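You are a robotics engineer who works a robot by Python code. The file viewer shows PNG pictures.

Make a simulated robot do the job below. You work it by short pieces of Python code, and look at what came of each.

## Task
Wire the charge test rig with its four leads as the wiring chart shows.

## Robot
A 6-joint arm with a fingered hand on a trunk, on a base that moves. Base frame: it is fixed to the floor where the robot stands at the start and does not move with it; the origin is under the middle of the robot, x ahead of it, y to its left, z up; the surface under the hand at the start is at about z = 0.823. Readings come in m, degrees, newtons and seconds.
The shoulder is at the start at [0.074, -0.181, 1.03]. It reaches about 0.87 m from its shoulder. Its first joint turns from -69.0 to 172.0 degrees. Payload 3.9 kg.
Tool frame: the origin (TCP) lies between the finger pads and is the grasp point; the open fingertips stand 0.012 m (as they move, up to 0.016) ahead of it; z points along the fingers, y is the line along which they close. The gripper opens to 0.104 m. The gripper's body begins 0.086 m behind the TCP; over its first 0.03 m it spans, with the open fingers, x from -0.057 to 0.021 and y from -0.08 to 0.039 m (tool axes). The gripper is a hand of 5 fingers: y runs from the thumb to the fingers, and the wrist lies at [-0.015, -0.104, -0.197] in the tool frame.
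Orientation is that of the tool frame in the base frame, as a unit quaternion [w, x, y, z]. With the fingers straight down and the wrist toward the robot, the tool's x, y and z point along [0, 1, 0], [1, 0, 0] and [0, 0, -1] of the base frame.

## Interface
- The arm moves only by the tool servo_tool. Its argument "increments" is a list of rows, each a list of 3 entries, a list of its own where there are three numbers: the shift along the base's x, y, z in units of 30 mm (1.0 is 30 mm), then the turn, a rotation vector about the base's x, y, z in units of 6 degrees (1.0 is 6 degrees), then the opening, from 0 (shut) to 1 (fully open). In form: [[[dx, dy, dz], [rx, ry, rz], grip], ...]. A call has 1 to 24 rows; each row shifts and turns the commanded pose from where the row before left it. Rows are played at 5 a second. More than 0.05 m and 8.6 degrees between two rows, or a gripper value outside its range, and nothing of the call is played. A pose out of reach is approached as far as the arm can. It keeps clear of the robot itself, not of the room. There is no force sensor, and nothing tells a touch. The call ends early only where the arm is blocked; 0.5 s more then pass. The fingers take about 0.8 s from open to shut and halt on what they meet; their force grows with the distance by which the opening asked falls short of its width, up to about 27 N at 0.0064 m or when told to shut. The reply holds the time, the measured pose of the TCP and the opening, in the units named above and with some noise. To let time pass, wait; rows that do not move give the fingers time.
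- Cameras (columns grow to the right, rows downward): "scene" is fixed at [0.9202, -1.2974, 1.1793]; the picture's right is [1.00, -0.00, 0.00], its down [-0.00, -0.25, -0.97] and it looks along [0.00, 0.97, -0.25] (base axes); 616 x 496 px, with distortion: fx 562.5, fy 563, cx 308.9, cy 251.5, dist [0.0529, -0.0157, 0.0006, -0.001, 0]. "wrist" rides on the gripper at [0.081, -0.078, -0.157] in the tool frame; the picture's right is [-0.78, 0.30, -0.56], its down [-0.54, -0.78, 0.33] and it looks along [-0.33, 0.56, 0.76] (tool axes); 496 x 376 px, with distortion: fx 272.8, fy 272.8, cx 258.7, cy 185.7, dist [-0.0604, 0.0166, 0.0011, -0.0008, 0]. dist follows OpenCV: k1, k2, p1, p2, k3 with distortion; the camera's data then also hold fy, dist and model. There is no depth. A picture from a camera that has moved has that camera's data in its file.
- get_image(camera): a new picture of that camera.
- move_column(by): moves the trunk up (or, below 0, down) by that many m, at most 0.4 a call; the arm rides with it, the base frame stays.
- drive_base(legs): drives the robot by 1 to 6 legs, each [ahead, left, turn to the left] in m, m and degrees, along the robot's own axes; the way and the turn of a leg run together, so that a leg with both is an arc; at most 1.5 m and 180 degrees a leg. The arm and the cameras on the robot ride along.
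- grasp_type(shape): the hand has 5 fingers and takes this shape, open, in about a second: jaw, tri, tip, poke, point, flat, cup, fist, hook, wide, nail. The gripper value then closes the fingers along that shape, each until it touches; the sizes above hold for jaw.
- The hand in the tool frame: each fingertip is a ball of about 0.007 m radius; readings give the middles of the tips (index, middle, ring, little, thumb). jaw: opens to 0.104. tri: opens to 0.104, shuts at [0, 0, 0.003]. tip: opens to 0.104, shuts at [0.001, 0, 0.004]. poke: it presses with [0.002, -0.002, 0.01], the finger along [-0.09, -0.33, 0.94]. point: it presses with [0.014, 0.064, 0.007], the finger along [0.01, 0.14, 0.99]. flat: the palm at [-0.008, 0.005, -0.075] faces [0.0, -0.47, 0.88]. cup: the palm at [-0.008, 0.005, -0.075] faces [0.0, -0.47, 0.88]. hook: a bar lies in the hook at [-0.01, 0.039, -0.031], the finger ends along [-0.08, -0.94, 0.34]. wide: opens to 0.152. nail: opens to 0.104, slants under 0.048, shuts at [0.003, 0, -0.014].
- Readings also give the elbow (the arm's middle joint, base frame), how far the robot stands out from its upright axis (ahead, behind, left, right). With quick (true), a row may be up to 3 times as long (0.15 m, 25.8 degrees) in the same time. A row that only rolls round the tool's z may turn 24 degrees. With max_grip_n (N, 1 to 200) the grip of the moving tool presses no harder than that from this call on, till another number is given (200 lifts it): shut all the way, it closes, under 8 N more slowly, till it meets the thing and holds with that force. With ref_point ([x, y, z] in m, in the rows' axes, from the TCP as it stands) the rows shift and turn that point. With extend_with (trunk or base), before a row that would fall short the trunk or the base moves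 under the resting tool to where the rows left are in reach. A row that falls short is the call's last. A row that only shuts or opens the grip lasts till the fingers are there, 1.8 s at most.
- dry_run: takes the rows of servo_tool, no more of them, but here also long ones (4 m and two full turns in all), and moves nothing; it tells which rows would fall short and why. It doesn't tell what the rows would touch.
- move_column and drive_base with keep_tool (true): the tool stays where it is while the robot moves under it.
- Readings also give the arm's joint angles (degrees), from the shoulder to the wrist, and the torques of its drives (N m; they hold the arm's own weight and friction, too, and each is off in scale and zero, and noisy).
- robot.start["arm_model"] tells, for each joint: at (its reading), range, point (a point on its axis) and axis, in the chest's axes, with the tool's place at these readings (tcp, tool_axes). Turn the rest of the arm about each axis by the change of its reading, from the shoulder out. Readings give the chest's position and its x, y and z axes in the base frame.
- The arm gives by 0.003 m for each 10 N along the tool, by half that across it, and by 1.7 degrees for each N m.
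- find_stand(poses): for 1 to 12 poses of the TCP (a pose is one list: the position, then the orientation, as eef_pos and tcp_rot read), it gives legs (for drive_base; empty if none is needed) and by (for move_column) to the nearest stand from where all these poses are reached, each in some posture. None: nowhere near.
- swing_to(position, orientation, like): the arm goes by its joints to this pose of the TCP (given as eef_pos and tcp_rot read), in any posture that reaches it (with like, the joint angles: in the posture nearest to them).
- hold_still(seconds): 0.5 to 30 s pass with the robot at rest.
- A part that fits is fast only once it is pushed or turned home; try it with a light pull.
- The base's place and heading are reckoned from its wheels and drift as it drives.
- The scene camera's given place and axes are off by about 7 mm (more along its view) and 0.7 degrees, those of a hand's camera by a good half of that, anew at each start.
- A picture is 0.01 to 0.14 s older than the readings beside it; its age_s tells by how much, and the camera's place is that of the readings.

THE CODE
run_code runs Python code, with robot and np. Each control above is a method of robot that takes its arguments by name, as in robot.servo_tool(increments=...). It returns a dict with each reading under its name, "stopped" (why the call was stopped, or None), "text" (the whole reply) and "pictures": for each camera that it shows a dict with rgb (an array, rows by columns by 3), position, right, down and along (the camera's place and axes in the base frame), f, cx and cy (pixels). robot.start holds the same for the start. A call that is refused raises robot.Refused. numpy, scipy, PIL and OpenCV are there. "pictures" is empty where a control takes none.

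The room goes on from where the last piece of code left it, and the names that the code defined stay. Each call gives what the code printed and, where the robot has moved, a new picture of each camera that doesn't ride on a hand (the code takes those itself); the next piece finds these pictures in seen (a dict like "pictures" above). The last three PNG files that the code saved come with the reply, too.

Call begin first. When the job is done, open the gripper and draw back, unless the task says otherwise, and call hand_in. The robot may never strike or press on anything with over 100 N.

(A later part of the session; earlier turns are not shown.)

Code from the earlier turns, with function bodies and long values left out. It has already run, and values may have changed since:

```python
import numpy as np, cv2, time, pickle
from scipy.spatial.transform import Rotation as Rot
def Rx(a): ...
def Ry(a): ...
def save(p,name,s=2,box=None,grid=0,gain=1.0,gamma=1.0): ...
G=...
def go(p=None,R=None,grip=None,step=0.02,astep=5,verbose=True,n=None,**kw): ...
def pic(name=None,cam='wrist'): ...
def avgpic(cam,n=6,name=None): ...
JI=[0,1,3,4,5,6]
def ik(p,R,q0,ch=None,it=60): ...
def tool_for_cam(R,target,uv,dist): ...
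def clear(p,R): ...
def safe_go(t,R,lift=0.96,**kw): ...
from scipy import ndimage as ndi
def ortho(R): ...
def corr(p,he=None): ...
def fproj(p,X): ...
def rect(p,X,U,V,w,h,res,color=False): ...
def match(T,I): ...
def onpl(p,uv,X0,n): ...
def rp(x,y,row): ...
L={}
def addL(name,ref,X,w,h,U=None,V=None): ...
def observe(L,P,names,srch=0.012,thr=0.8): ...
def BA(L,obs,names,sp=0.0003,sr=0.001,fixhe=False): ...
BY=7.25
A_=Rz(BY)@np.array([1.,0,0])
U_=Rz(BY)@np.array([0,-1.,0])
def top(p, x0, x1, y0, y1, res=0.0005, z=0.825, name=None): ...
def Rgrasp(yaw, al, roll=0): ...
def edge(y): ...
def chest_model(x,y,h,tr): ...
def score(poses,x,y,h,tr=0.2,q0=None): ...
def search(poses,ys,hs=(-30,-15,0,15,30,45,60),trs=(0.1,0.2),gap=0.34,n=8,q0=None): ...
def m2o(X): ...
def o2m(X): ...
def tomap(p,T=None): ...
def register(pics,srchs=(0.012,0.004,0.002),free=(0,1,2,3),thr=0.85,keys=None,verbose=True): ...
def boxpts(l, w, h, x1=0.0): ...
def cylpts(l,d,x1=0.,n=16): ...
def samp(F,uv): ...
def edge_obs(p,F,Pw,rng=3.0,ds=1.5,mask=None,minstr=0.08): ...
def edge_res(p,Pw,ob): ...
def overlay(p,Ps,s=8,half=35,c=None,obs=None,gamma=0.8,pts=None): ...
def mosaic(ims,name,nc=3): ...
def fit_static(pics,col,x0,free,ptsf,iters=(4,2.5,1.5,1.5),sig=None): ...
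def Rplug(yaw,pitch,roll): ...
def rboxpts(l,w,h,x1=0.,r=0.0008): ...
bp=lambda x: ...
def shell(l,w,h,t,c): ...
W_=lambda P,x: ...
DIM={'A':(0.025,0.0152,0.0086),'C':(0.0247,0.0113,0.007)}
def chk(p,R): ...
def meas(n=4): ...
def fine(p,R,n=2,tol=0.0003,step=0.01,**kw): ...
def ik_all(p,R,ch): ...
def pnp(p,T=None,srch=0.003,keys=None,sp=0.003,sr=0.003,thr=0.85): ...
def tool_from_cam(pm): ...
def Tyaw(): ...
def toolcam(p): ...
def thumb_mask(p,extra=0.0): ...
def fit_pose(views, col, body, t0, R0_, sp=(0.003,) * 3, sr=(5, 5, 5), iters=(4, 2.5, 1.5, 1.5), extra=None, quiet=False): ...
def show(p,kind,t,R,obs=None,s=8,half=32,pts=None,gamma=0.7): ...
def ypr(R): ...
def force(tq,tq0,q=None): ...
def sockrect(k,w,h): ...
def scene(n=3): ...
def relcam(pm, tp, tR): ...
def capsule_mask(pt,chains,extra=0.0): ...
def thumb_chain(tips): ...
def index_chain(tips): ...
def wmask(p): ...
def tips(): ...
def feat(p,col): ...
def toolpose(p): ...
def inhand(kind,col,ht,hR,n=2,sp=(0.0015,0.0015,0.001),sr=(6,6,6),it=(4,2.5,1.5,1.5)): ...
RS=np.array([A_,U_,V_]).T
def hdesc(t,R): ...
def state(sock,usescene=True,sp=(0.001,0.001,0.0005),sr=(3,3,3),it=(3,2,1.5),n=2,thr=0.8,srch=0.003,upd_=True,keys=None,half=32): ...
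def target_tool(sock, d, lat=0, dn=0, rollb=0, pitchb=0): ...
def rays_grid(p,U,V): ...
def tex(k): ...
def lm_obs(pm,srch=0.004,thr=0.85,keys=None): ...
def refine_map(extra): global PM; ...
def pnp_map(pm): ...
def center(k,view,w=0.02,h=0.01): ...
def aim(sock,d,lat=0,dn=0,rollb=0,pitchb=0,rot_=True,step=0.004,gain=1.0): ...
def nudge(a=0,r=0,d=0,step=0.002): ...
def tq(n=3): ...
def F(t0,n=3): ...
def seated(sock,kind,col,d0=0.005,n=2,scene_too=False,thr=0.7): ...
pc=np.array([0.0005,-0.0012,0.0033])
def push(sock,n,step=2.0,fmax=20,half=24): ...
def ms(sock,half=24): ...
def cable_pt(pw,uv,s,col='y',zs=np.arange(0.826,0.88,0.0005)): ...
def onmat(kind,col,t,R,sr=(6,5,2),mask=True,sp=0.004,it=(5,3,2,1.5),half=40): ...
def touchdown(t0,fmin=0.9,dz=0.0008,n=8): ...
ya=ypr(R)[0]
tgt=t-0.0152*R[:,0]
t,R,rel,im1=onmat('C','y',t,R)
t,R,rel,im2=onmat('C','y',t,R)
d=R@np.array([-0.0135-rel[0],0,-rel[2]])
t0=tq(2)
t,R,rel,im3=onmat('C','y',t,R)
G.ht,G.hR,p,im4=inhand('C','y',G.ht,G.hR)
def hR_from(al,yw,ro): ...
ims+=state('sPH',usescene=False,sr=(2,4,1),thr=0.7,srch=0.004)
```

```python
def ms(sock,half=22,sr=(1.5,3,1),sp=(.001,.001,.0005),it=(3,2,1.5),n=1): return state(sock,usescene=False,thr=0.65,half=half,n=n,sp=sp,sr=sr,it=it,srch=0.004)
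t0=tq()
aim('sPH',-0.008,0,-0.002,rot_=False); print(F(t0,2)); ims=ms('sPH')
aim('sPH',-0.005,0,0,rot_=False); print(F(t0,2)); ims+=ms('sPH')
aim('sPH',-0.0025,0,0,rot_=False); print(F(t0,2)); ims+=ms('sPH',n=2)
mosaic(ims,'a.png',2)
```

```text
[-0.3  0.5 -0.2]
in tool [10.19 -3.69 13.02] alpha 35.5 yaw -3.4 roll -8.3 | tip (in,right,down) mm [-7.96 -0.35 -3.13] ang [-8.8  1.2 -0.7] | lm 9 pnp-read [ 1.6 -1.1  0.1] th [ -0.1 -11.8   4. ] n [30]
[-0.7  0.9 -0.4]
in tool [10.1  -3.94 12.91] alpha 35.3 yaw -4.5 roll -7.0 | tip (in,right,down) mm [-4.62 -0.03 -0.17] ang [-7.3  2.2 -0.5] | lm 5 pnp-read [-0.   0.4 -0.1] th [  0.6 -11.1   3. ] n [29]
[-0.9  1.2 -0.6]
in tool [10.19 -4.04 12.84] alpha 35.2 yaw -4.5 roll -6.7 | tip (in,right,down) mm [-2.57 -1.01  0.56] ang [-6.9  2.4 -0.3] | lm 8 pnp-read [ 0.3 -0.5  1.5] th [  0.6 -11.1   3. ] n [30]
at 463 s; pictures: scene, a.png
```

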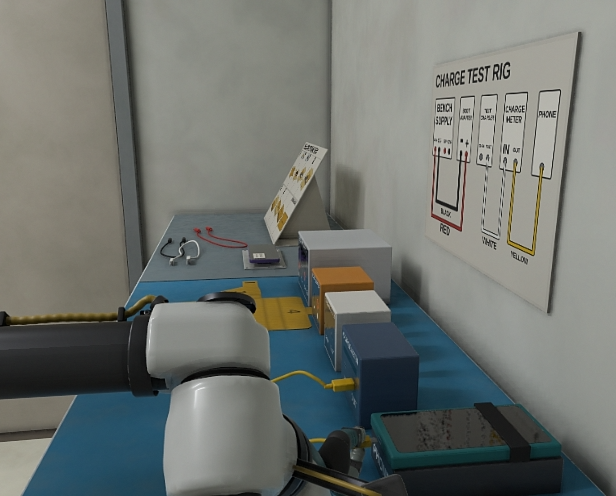

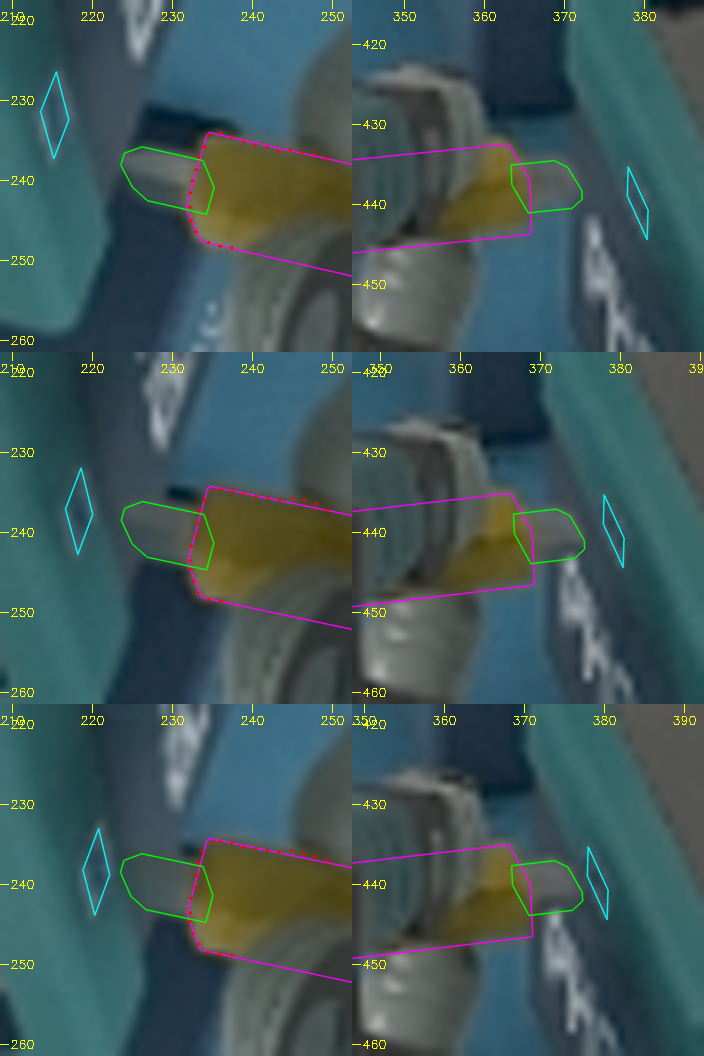

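```python
aim('sPH',-0.0015,0,0,rot_=False); ims=ms('sPH')[:1]; G.t0=t0=tq()
for i in range(6):
    e=G.st['e']*1e3
    nudge(1.3,*((-0.6*e[1],-0.6*e[2]) if e[0]<0.3 else (0,0))); f=F(t0,2); print('F',f); ims+=ms('sPH')[:1]
    if f[0]<-5 or abs(G.hR[1,0])>0.2: break
mosaic(ims,'a.png',4)
```

```text
in tool [10.21 -4.04 12.76] alpha 35.2 yaw -4.4 roll -6.6 | tip (in,right,down) mm [-2.15  1.21  0.03] ang [-7.2  2.2 -0.2] | lm 6 pnp-read [ 0.6 -0.2  0.3] th [  0.6 -11.1   3. ] n [30]
F [-0.4  0.3 -0.1]
in tool [10.36 -3.95 12.61] alpha 35.2 yaw -3.5 roll -6.0 | tip (in,right,down) mm [-0.82  0.85 -0.23] ang [-6.4  1.4 -0.4] | lm 6 pnp-read [-0.1 -0.9  0.3] th [  0.7 -11.2   3.3] n [30]
F [-1.3 -0.   0.5]
in tool [ 9.97 -3.96 12.45] alpha 35.3 yaw -4.0 roll -5.9 | tip (in,right,down) mm [-0.06  0.16  0.22] ang [-6.1  1.8 -0.5] | lm 7 pnp-read [ 0.7 -0.5  0.3] th [  0.7 -11.4   3.5] n [30]
F [-2.8  0.6 -0.3]
in tool [ 9.8  -3.57 12.26] alpha 35.1 yaw -4.1 roll -4.8 | tip (in,right,down) mm [ 0.87 -0.87  0.86] ang [-4.9  2.  -0.4] | lm 6 pnp-read [ 0.6 -1.6  2.6] th [  1.3 -10.3   2.6] n [28]
F [-3.3  0.8 -0.5]
in tool [ 9.67 -3.85 12.16] alpha 35.0 yaw -5.3 roll -4.4 | tip (in,right,down) mm [ 0.83 -0.24  0.47] ang [-4.6  3.2 -0.1] | lm 8 pnp-read [ 0.4 -1.4  2.3] th [  0.5 -10.5   3.7] n [28]
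F [-4.5  0.8 -0.2]
in tool [ 9.24 -4.02 12.09] alpha 34.9 yaw -6.9 roll -4.5 | tip (in,right,down) mm [ 1.82 -3.27  2.08] ang [-4.1  4.6 -0.3] | lm 5 pnp-read [ 1.2 -3.4  2.5] th [  0.5 -10.5   3.7] n [28]
F [-7.5  0.9 -0. ]
in tool [ 8.57 -3.6  11.9 ] alpha 34.8 yaw -6.3 roll -4.5 | tip (in,right,down) mm [ 1.09 -0.33  0.11] ang [-5.   4.2  0.1] | lm 6 pnp-read [ 0.8 -0.5  1.1] th [  0.5 -10.5   3.7] n [25]
at 474 s; pictures: scene, a.png
```

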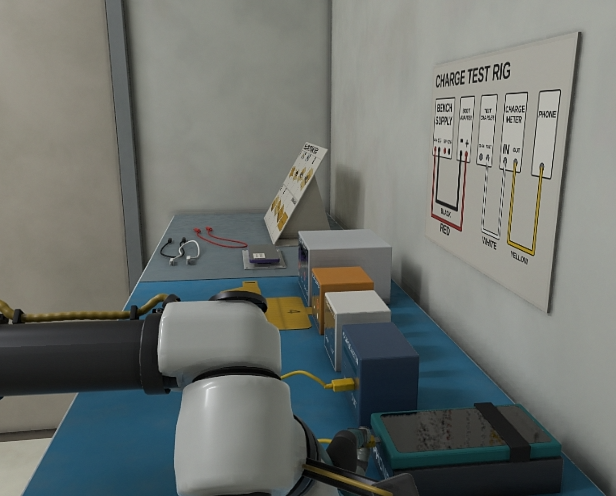

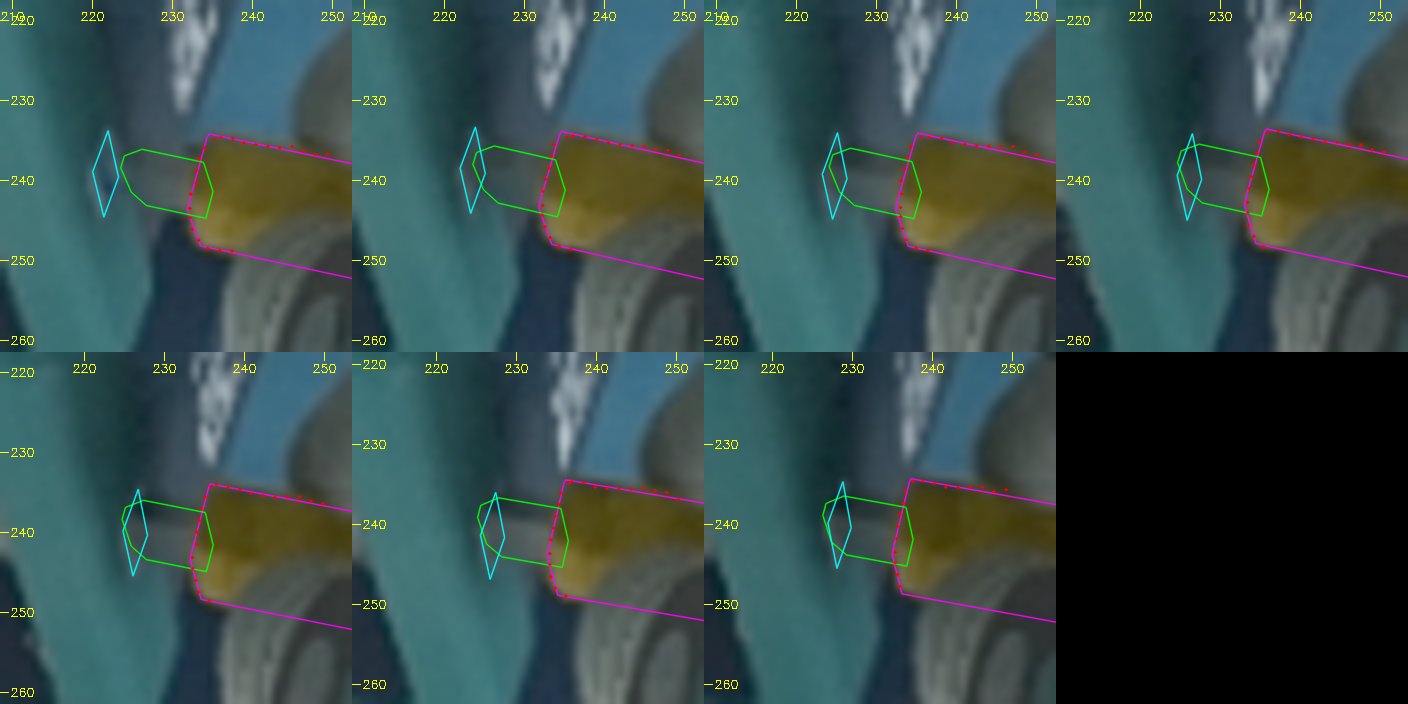

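```python
def gap_px(sock):
    # axial depth from the picture alone, taking the tip to be centred sideways
    st=G.st; o=st['pm']['position']; d=st['tip']-o; s_=((L[sock]['X']-o)@U_)/(d@U_); e=RS.T@(o+s_*d-L[sock]['X']); return np.round(e*1e3,2)
print(gap_px('sPH'))
ims=[save(avgpic('wrist',4),None,12,(215,225,247,257),gamma=.5)]
for a,r,d in ((-1.5,0,-1),(0,1.2,0),(0,1.2,0),(0,-2.4,0),(0,-1.2,0),(0,-1.2,0),(0,2.4,0)):
    nudge(a,r,d); f=F(t0,2); im=ms('sPH'); print((a,r,d),'F',f,'centred',gap_px('sPH')); ims.append(save(G.st['p'],None,12,(215,225,247,257),gamma=.5))
    if gap_px('sPH')[0]>2.0: break
mosaic(ims,'a.png',4)
```

```text
[ 1.02  0.   -0.02]
in tool [ 8.97 -3.58 11.92] alpha 35.2 yaw -6.0 roll -5.8 | tip (in,right,down) mm [ 1.5  -0.93  0.63] ang [-6.   4.1 -0.2] | lm 5 pnp-read [ 1.1 -1.7  2. ] th [  0.5 -10.5   3.7] n [27]
(-1.5, 0, -1) F [-6.2  0.9  0.3] centred [1.29 0.   0.26]
in tool [ 8.72 -3.65 11.77] alpha 35.8 yaw -6.4 roll -6.2 | tip (in,right,down) mm [ 2.47 -4.14  2.53] ang [-5.3  4.1 -1.3] | lm 6 pnp-read [ 1.6 -5.9  4.6] th [  0.5 -10.5   3.7] n [28]
(0, 1.2, 0) F [-5.5  0.3  0.4] centred [1.58 0.   0.94]
in tool [ 8.46 -3.49 11.81] alpha 36.3 yaw -6.2 roll -6.8 | tip (in,right,down) mm [ 3.63 -8.31  5.3 ] ang [-4.6  4.2 -1.9] | lm 3 pnp-read [  2.  -11.    6.9] th [  0.5 -10.5   3.7] n [26]
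(0, 1.2, 0) F [-5.5 -0.2  0.3] centred [ 1.9  -0.    2.33]
in tool [ 8.84 -3.53 11.73] alpha 36.1 yaw -5.0 roll -6.5 | tip (in,right,down) mm [ 1.31 -0.13 -0.1 ] ang [-6.9  3.1 -1. ] | lm 4 pnp-read [ 0.3 -0.8  1.7] th [  0.5 -10.5   3.7] n [29]
(0, -2.4, 0) F [-6.5  1.2 -0.1] centred [ 1.28  0.   -0.15]
in tool [ 9.12 -3.55 11.59] alpha 35.6 yaw -4.1 roll -5.7 | tip (in,right,down) mm [ 1.55 -1.46  0.68] ang [-5.9  2.3 -0.7] | lm 5 pnp-read [ 1.3 -1.4  1.5] th [  0.5 -10.5   3.7] n [29]
(0, -1.2, 0) F [-6.4  1.3 -0.6] centred [ 1.22 -0.    0.09]
in tool [ 9.58 -3.29 11.45] alpha 35.1 yaw -2.0 roll -5.2 | tip (in,right,down) mm [ 1.37 -0.39  0.09] ang [-5.2 -0.3 -0.7] | lm 3 pnp-read [-0.2 -0.8 -0.8] th [  1.2 -10.7   3.1] n [29]
(0, -1.2, 0) F [-4.7  1.1  0. ] centred [ 1.29 -0.   -0.07]
in tool [ 9.42 -3.42 11.35] alpha 35.7 yaw -3.1 roll -6.3 | tip (in,right,down) mm [ 1.56 -0.27  0.23] ang [-6.5  1.1 -0.8] | lm 5 pnp-read [-0.7 -1.   2.7] th [  1.2 -10.7   3.1] n [29]
(0, 2.4, 0) F [-4.9  0.8  0.3] centred [ 1.5  -0.    0.12]
at 485 s; pictures: scene, a.png
```

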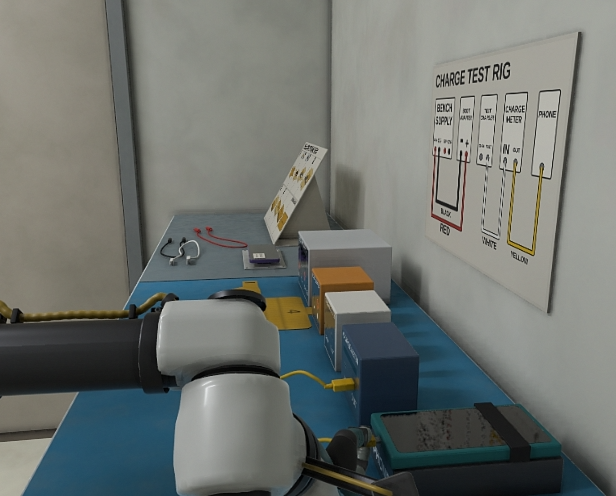

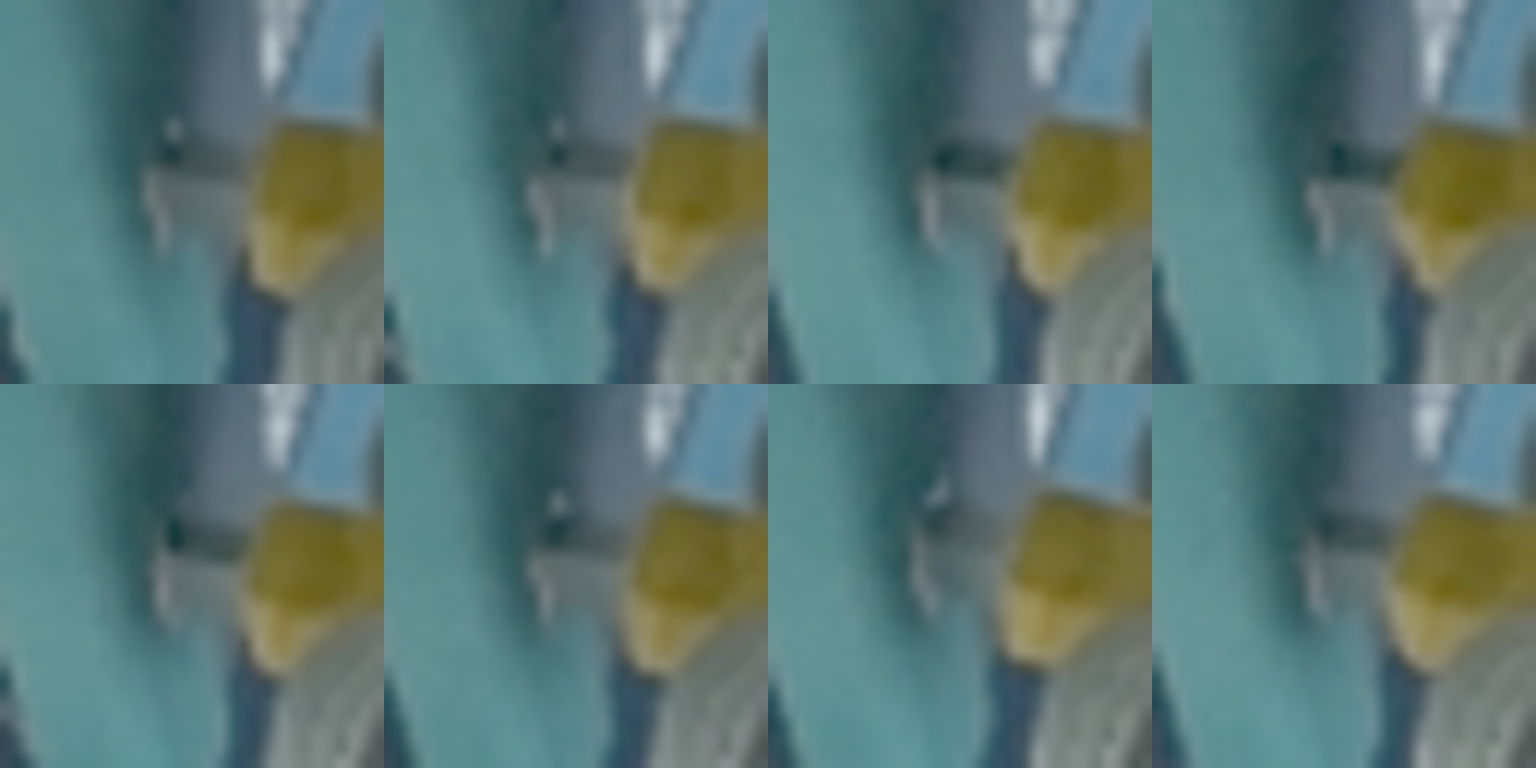

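```python
def sockcam(pm,sock):
    q=dict(pm); q['position']=RS.T@(pm['position']-L[sock]['X'])
    for k in ('right','down','along'): q[k]=RS.T@pm[k]
    return q
def scene_gap(sock,g0,n=2,s=None):
    s=scene(n) if s is None else s; q=sockcam(s,sock); Fs=ndi.spline_filter(feat(s,G.col),3); w,h=DIM[G.kind][1:]
    gs=np.arange(-0.002,0.012,0.0001); pts=np.array([[0,w/2,z] for z in np.linspace(-h/3,h/3,4)]+[[0,y,-h/2] for y in np.linspace(-w/4,w/3,3)])
    pr=np.array([samp(Fs,fproj(q,pts+[-g,0,0])).mean() for g in gs]); k=np.argmax(np.gradient(pr))
    return round(gs[k]*1e3,2),save(s,None,12,np.r_[fproj(q,np.zeros((1,3)))[0]-[20,16],fproj(q,np.zeros((1,3)))[0]+[12,16]].astype(int),gamma=.5)
g,im=scene_gap('sPH',0.005); print('gap',g); ims=[im]
go(max_grip_n=10,verbose=False); tips()
for a,r,d in ((1.5,0,0),(1.5,0,-0.5),(1.5,0,0),(1.5,0,0)):
    nudge(a,r,d); f=F(t0,2); im=ms('sPH'); g,im=scene_gap('sPH',0.005); print((a,r,d),'F',f,'centred',gap_px('sPH'),'scene gap',g); ims+=[im,save(G.st['p'],None,12,(215,225,247,257),gamma=.5)]
    if abs(G.hR[1,0])>0.2 or f[0]<-12: break
mosaic(ims,'a.png',3)
```

```text
gap 5.2
idx [2.2 7.1 4.3] mid [ -7.8  -2.  -58.8] th [  1.2 -10.7   3.1] w 0.0022
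in tool [ 9.47 -3.39 11.3 ] alpha 36.2 yaw -4.3 roll -6.9 | tip (in,right,down) mm [ 1.53  0.6  -0.09] ang [-7.2  2.3 -1.3] | lm 5 pnp-read [ 0.3 -1.8  2.1] th [ 0.7 -8.8  2.8] n [27]
(1.5, 0, 0) F [-7.5  1.2  0.1] centred [1.67 0.   0.15] scene gap 4.9
in tool [ 9.35 -3.31 11.17] alpha 36.3 yaw -4.3 roll -7.5 | tip (in,right,down) mm [ 2.04  1.94 -0.78] ang [-7.9  2.  -1.5] | lm 4 pnp-read [-1.1 -0.4  1. ] th [ 0.7 -8.8  2.8] n [28]
(1.5, 0, -0.5) F [-9.1  1.3  0.3] centred [ 2.48 -0.    0.03] scene gap 4.3
in tool [ 8.97 -3.52 11.01] alpha 37.0 yaw -5.6 roll -7.8 | tip (in,right,down) mm [2.74 0.79 0.23] ang [-6.3  3.5 -2.7] | lm 4 pnp-read [ 0.1 -1.9  2.5] th [ 0.7 -8.8  2.8] n [28]
(1.5, 0, 0) F [-10.7   1.   -0.5] centred [ 2.91 -0.    0.53] scene gap 3.8
in tool [ 8.61 -3.39 10.91] alpha 37.7 yaw -6.4 roll -8.6 | tip (in,right,down) mm [ 3.6   1.73 -0.41] ang [-8.6  4.2 -3. ] | lm 3 pnp-read [0.5 0.1 0.5] th [ 0.7 -8.8  2.8] n [27]
(1.5, 0, 0) F [-11.4   2.4  -0.1] centred [ 3.97 -0.    0.29] scene gap 2.9
at 491 s; pictures: scene, a.png
```

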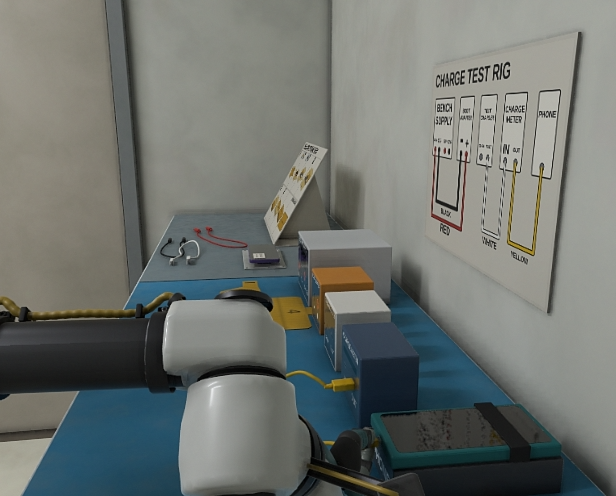

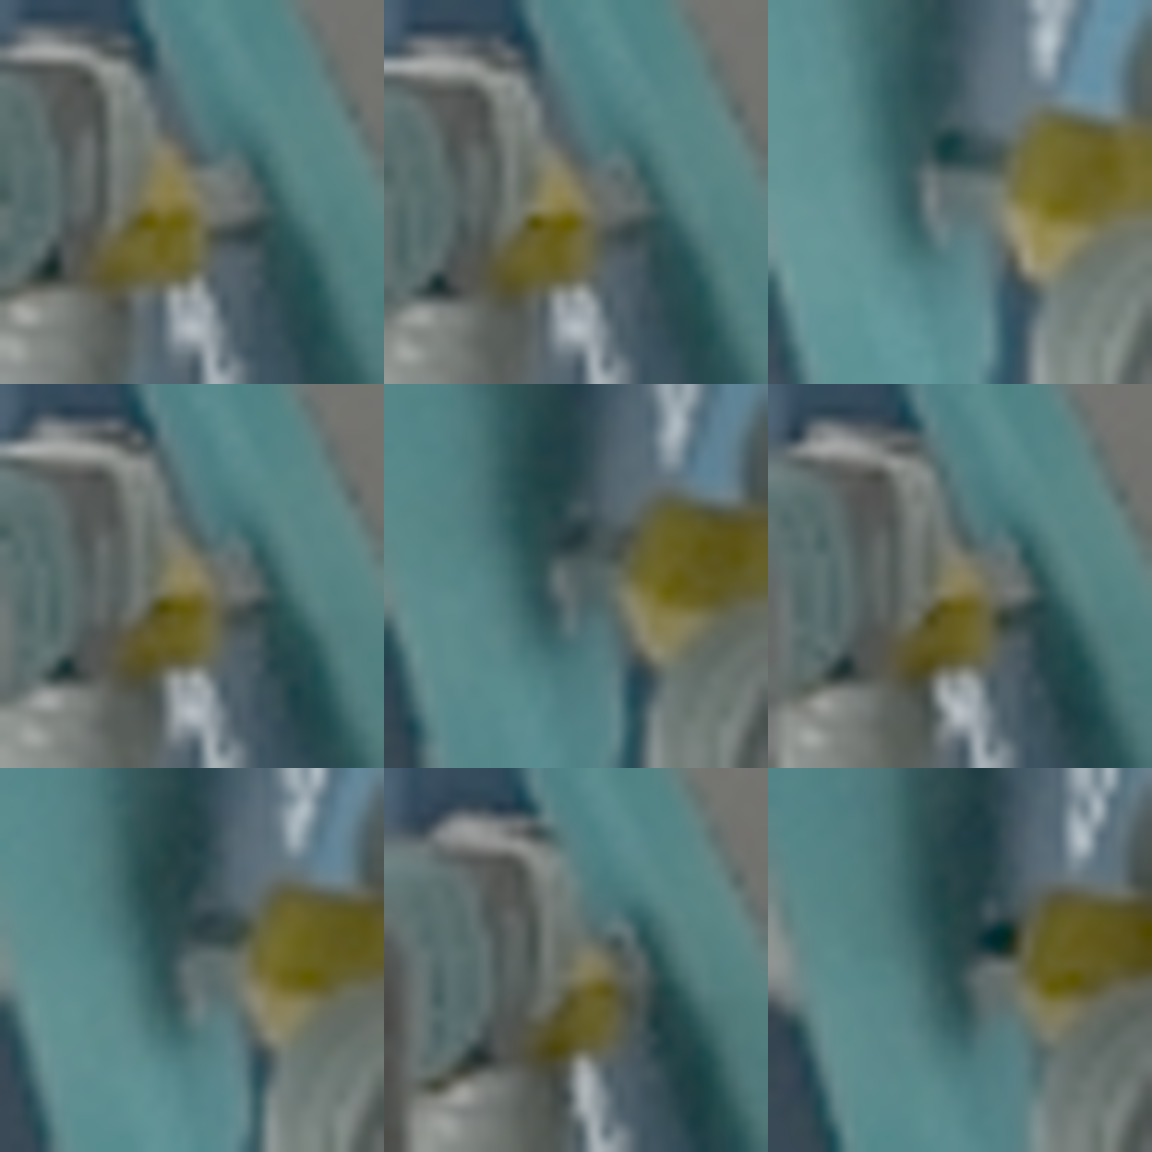

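```python
nudge(-7,0,0,step=0.003); print(F(t0,1))
go(grip=0.14,verbose=False); print(F(t0,1)); tips()
nudge(-6,0,-0.5); print(F(t0,1))
ims=[seated('sPH','C','y',0.004)]; print(G.hR.T@(pc-G.ht)*1e3)
g,im=scene_gap('sPH',0.003); print(g); ims.append(cv2.resize(im,(480,480)))
mosaic(ims,'a.png')
```

```text
[-0.8  0.4 -1.1]
[0.  0.1 0.1]
idx [ 0.4 14.8  3.1] mid [ -9.1  -3.7 -46.5] th [  0.1 -14.6   2.9] w 0.0136
[ 0.2 -0.3 -0.2]
gap mm 4.00 [-0.04 -0.27] ang [ 0.2 -1.6 -3. ] lm 6 tcp [-25.7   4.2   1.8]
[-19.3735   0.8126   1.5147]
3.5
at 496 s; pictures: scene, a.png
```

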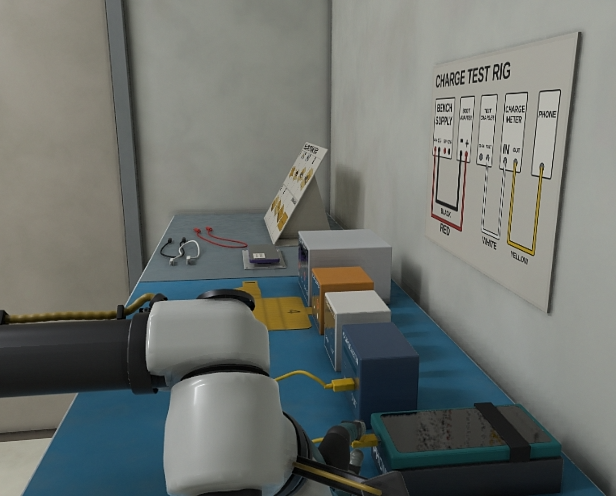

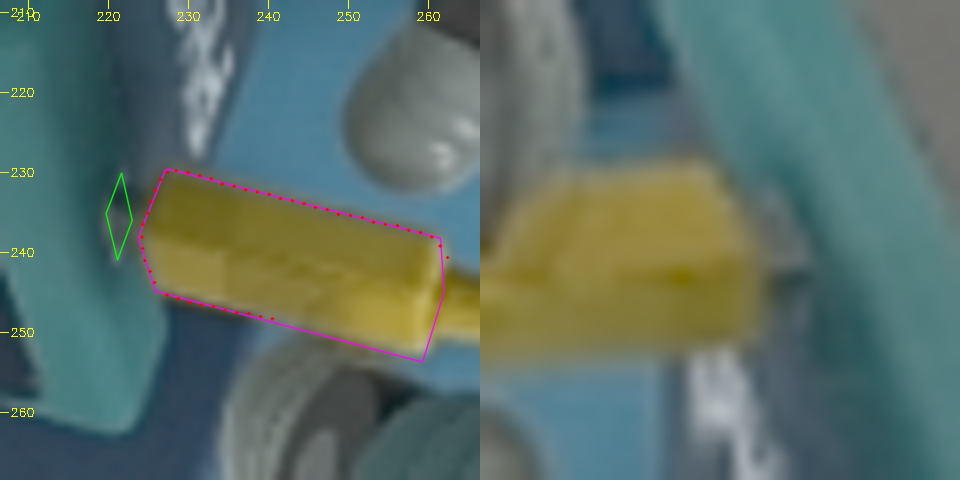

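```python
nudge(1.5,-1.5,-0.7); ims=[cv2.resize(seated('sPH','C','y',0.0035),(384,384))]; G.t0=t0=tq()
go(grip=0.0,max_grip_n=18,verbose=False); tips(); print(F(t0,1))
for a,r,d in ((4,-0.3,-0.3),(2.5,-0.3,-0.3),(2,0,-0.3),(2,0,-0.3),(2,0,0)):
    nudge(a,r,d); f=F(t0,1); im=ms('sPH',sr=(2,3,3),sp=(.002,.001,.001),it=(4,3,2,1.5)); g,im=scene_gap('sPH',0.005); print((a,r,d),'F',f,'centred',gap_px('sPH'),'scene gap',g); ims+=[im]
    if abs(G.hR[1,0])>0.2 or f[0]<-17: break
mosaic(ims,'a.png',3)
```

```text
gap mm 4.14 [ 0.04 -0.4 ] ang [-1.  -1.1 -4.2] lm 7 tcp [-24.1   3.2   0.5]
idx [1.9 7.3 3.4] mid [ -8.1  -3.5 -57. ] th [-0.1 -8.4  3.1] w 0.0017
[ 1.6 -1.2  1.8]
in tool [13.21 -1.12 13.23] alpha 41.5 yaw -0.9 roll -0.5 | tip (in,right,down) mm [ 2.83 -0.07 -0.25] ang [-0.9 -1.5 -6.8] | lm 8 pnp-read [0.4 1.8 1.1] th [-0.1 -7.1  1.6] n [34]
(4, -0.3, -0.3) F [-5.2 -0.4  1.6] centred [ 2.81  0.   -0.28] scene gap 3.3
in tool [12.79 -1.31 12.94] alpha 42.5 yaw -3.2 roll -1.0 | tip (in,right,down) mm [ 3.02 -1.54 -0.03] ang [-1.2  0.8 -7.8] | lm 4 pnp-read [-0.3 -1.4 -0.6] th [-1.4 -7.8  1.6] n [34]
(2.5, -0.3, -0.3) F [-9.4  0.5  1.2] centred [ 2.65 -0.   -0.7 ] scene gap 3.4
in tool [11.98 -1.91 12.81] alpha 42.8 yaw -6.5 roll -1.0 | tip (in,right,down) mm [ 2.88 -0.54 -0.28] ang [-1.   4.1 -8. ] | lm 5 pnp-read [-0.5  0.3  0.8] th [-1.4 -7.8  1.6] n [33]
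(2, 0, -0.3) F [-11.6   0.9   1.5] centred [ 2.75  0.   -0.51] scene gap 3.4
in tool [12.79 -1.43 12.6 ] alpha 41.8 yaw -3.2 roll -1.0 | tip (in,right,down) mm [ 5.73  0.5  -1.05] ang [-1.4  0.8 -7.1] | lm 5 pnp-read [-0.5  1.9 -0.1] th [-1.4 -7.8  1.6] n [34]
(2, 0, -0.3) F [-11.6   0.3   1.4] centred [ 5.86  0.   -0.83] scene gap 0.3
in tool [12.67 -1.56 11.95] alpha 39.8 yaw -2.6 roll -0.8 | tip (in,right,down) mm [ 6.37 -0.94  0.38] ang [-1.   0.  -5.4] | lm 4 pnp-read [-0.8 -1.3  1.4] th [-1.4 -7.8  1.6] n [33]
(2, 0, 0) F [-13.7  -0.8   1.4] centred [ 6.15  0.   -0.02] scene gap 0.2
at 507 s; pictures: scene, a.png
```

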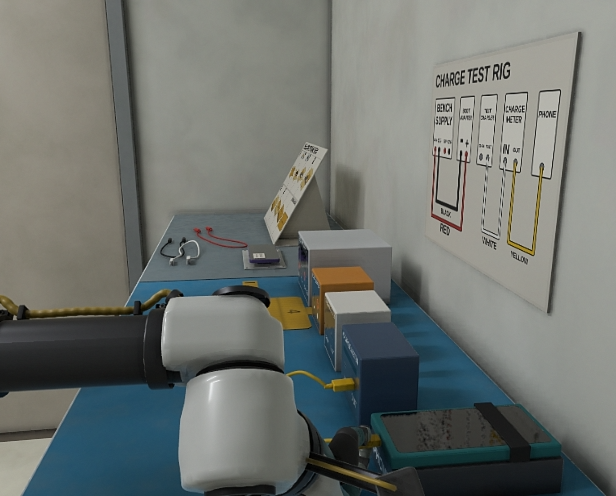

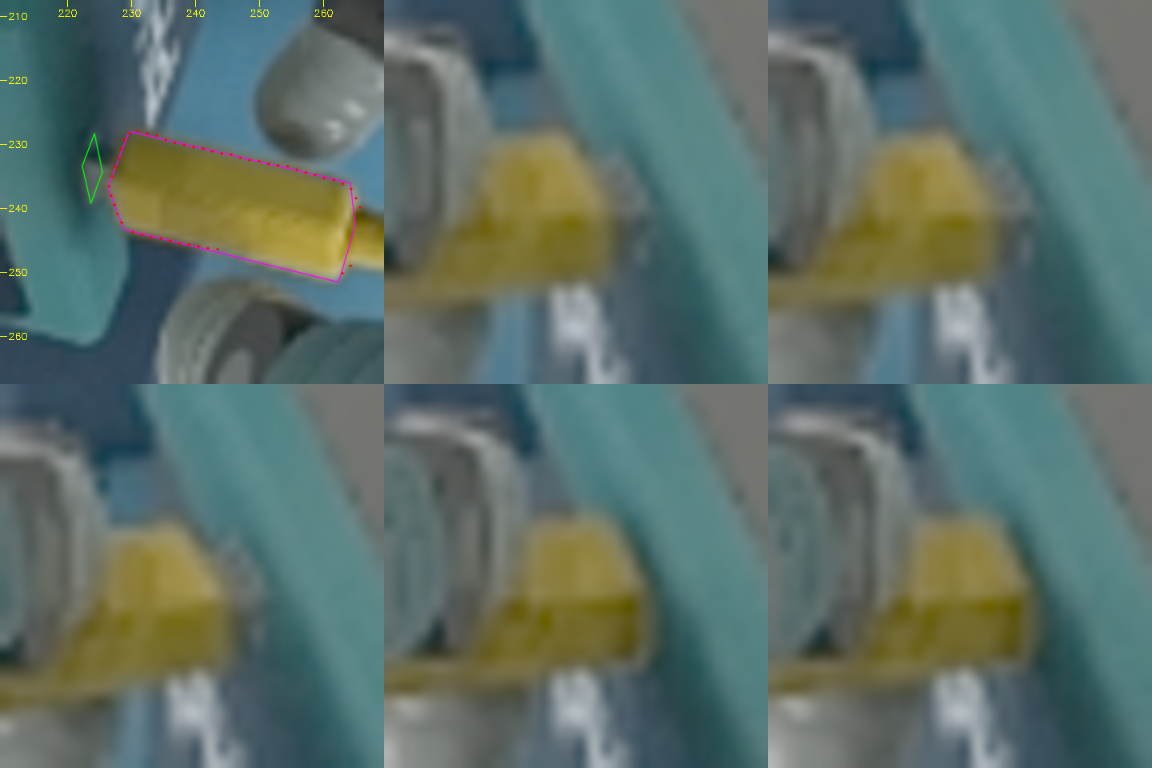

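```python
ims=[]
for a,r,d in ((2,-1.2,0),(1,-0.5,0),(-7,0.5,0.5),(-4,0,0.5),(-2,0,0),(5,0,0)):
    nudge(a,r,d,step=0.003); f=F(t0,1); g,im=scene_gap('sPH',0.005); print((a,r,d),'F',f,'scene gap',g); ims+=[im]
    if f[0]>5 and a<0: break
mosaic(ims,'a.png',3)
```

```text
(2, -1.2, 0) F [-17.3  -1.    0.8] scene gap 0.1
(1, -0.5, 0) F [-17.6  -1.    0.6] scene gap 0.1
(-7, 0.5, 0.5) F [-6.8 -0.4  0.1] scene gap -0.1
(-4, 0, 0.5) F [-0.2 -0.4  0.5] scene gap -0.1
(-2, 0, 0) F [ 4.4 -1.3  0.9] scene gap -0.1
(5, 0, 0) F [-3.  -1.3  0.5] scene gap -0.1
at 513 s; pictures: scene, a.png
```

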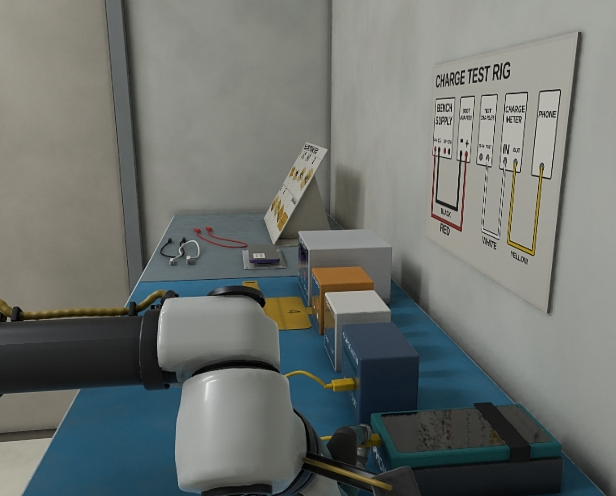

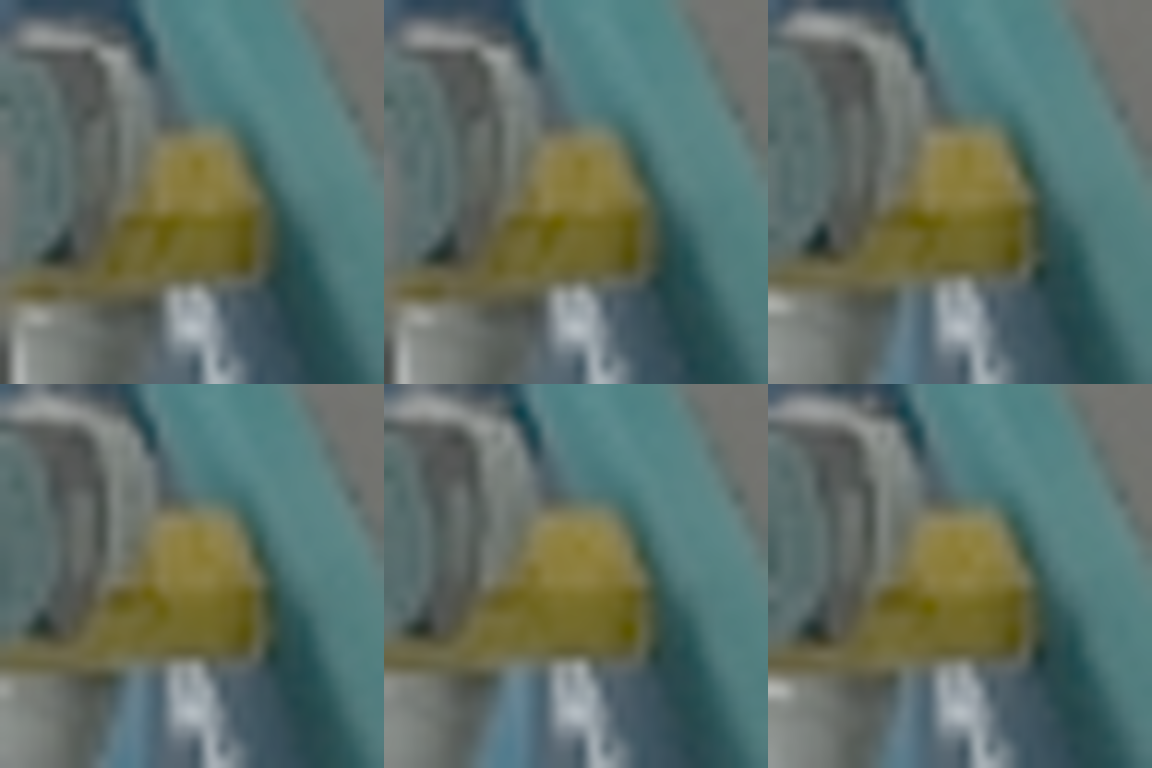

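```python
go(grip=0.15,verbose=False); nudge(-6,0,-0.5)
ims=[seated('sPH','C','y',0.0065)]
nudge(-12,30,-1,step=0.006); nudge(-25,15,-25,step=0.01); nudge(-30,-10,-50,step=0.015)
go([0.87,-0.80,0.96],Rgrasp(BY+20,30,45),astep=5)
go([0.84,-0.76,0.96],Rgrasp(70,10,0),astep=5)
p=avgpic('wrist',2); save(p,'a.png',3,grid=50); mosaic(ims,'b.png')
```

```text
gap mm 0.46 [-0.03 -0.29] ang [ 0.3 -1.9 -1.7] lm 5 tcp [-23.3   2.3  -0.4]
MSG ["out of reach, approached as far as the arm can: row 5 (row 5: the arm can't take that pose from this posture; short by 0.008 m and 5.0 degrees)"]
STOPPED/SHORT None
t 521.6 pos [ 0.902  -0.8311  0.9486] err mm [ 32.  -31.1 -11.4] deg [ 27.5   8.8 -15.4] w 0.0144 q [-29.6, 102.5, 0.0, 93.9, 143.9, -29.7, 100.6] stop None
STOPPED/SHORT None
t 526.6 pos [ 0.8451 -0.7642  0.9574] err mm [ 5.1 -4.2 -2.6] deg [ 3.7  2.  -3.9] w 0.0144 q [7.7, 36.9, 0.0, 124.7, 16.0, -98.9, 66.2] stop None
at 527 s; pictures: scene, a.png, b.png
```

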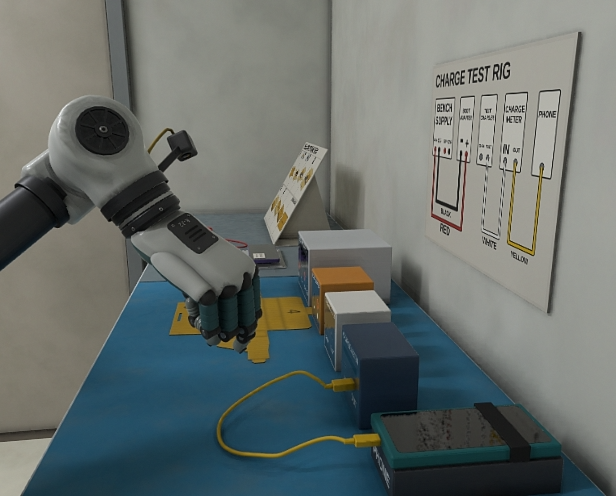

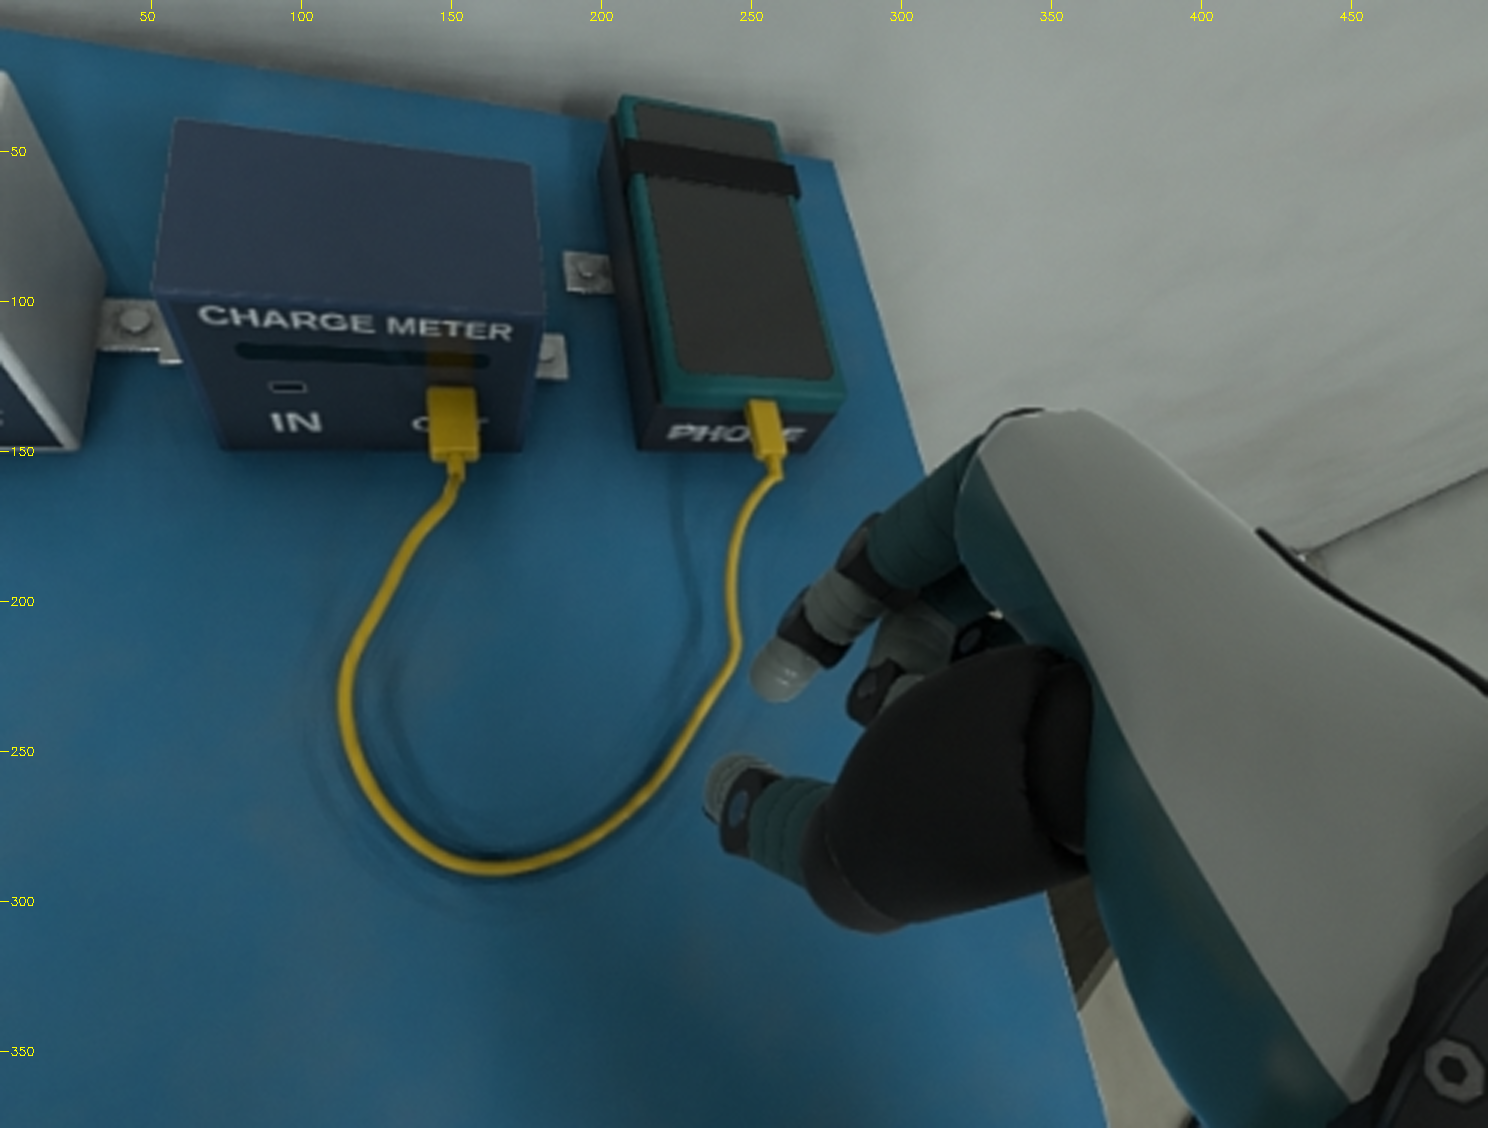

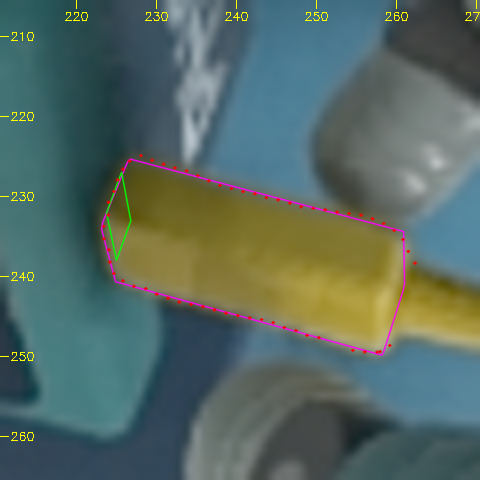

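```python
go([0.84,-0.72,0.95],Rgrasp(60,10))
p=avgpic('wrist',2); register([p],srchs=(0.005,0.003),thr=0.8,verbose=False); pm=tomap(corr(p)); s=scene(2)
top(pm,0.76,1.0,-0.88,-0.58,res=0.0003,z=0.845,name='a.png')
def cable3d(pm,s,col,box,step=6):
    # follow the cable in the wrist picture and find each point's height with the scene picture
    Fw=feat(pm,col); out=[]
    for xy in box:
        c=fproj(pm,np.array([[xy[0],xy[1],0.845]]))[0]; u,v=np.round(c).astype(int); w=Fw[v-12:v+13,u-12:u+13]>0.7
        dt=ndi.distance_transform_edt(w); yy,xx=np.mgrid[-12:13,-12:13]; k=np.argmax(dt-0.12*np.hypot(xx,yy)); uv=(u+xx.ravel()[k],v+yy.ravel()[k])
        out.append(cable_pt(pm,uv,s,col))
    return np.array(out)
```

```text
t 527.8 pos [ 0.8407 -0.7194  0.9512] err mm [0.7 0.6 1.2] deg [0.4 0.1 0. ] w 0.0144 q [15.7, 11.9, 0.0, 119.7, -13.0, -103.9, 51.9] stop None
at 528 s; pictures: scene, a.png
```

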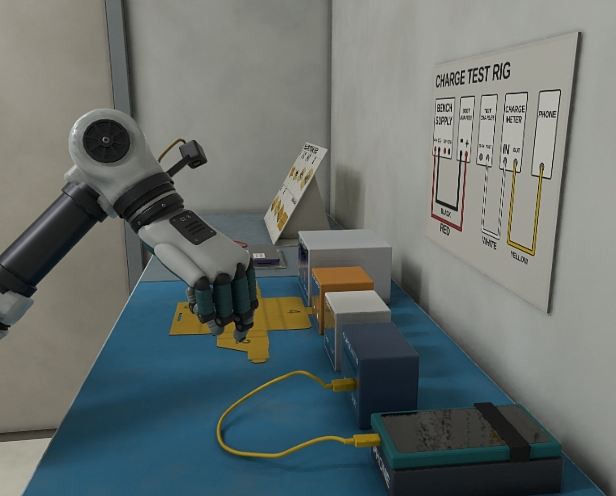

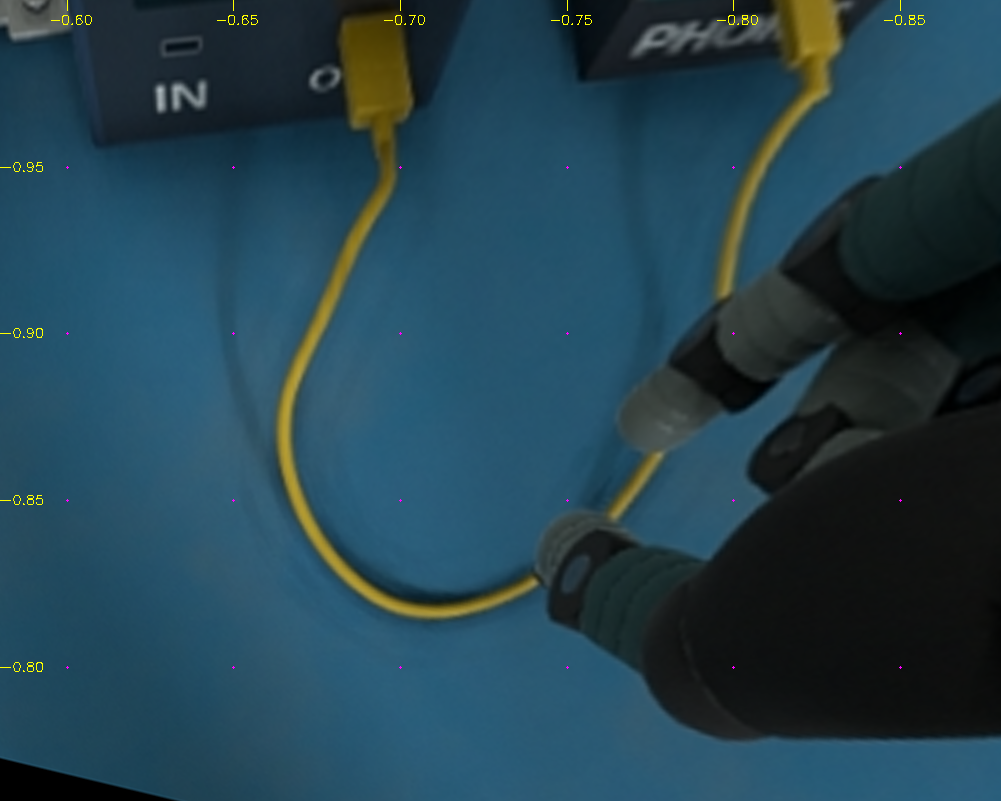

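```python
C3=cable3d(pm,s,'y',[(0.90,-0.675),(0.87,-0.665),(0.85,-0.668)]); print(C3)
def pathcheck(p,R,n=8):
    q=np.array(G.r['joint angles'],float); rv=Rot.from_matrix(R@G.cR.T).as_rotvec(); out=[]
    for s_ in np.linspace(0,1,n+1)[1:]:
        q,e=ik(G.cp+(np.array(p)-G.cp)*s_,Rot.from_rotvec(rv*s_).as_matrix()@G.cR,q); out.append(np.r_[q[JI],e*1e3])
    out=np.array(out); print('min',np.round(out.min(0)),'max',np.round(out.max(0))); return out
c=m2o(C3[1]); jo=m2o(L['sOUT']['X']-0.036*A_)
pathcheck(c+[0,0,0.003],Rgrasp(20,10)); chk([0.90,-0.76,0.845],Rgrasp(20,10))
```

```text
[[ 0.8914 -0.6712  0.8695]
 [ 0.8648 -0.6645  0.853 ]
 [ 0.8545 -0.6672  0.8475]]
min [  17.   -5.   82.  -43. -102.   54.    0.] max [ 25.   8. 115. -19. -98.  91.   0.]
[ 0.9   -0.76   0.845] [23, 9, 0, 83, -29, -96, 90] 0.0001 elbow [ 0.5303 -0.7466  0.9511]
at 528 s; pictures: none, as the robot has not moved
```

```python
go([c[0],c[1]-0.0,0.90],Rgrasp(35,10),grip=0.22)
print(pathcheck(c+[0,0,0.002],Rgrasp(20,10))[-1])
go(c+[0,0,0.002],Rgrasp(20,10),step=0.008)
p1=pic(); go(grip=0.04,max_grip_n=3); p2=pic(); tips()
mosaic([save(p,None,5,(190,180,320,310),gamma=.7) for p in (p1,p2)],'a.png')
```

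```text
t 530.0 pos [ 0.8715 -0.6646  0.9024] err mm [ 0.6 -0.1  2.4] deg [ 0.3 -0.1  0.1] w 0.0209 q [24.0, -4.2, 0.0, 95.0, -39.1, -97.8, 71.9] stop None
min [ 24.  -5.  82. -43. -98.  74.   0.] max [ 25.  -4.  93. -39. -97.  91.   0.]
[ 25.1313  -4.9608  82.4949 -42.8344 -97.931   90.6003   0.0005]
t 531.6 pos [ 0.8708 -0.6656  0.8549] err mm [-0.1 -1.1  0.3] deg [0.3 0.1 0. ] w 0.0209 q [25.1, -5.3, 0.0, 83.1, -43.1, -98.4, 90.4] stop None
t 532.8 pos [ 0.8707 -0.6658  0.855 ] err mm [-0.2 -1.3  0.4] deg [0.3 0.1 0. ] w 0.0042 q [25.1, -5.2, 0.0, 83.2, -43.0, -98.4, 90.2] stop None
idx [1.6 9.  4.3] mid [ -8.7  -4.1 -46.9] th [  0.2 -10.5   3.9] w 0.0042
at 533 s; pictures: scene, a.png
```

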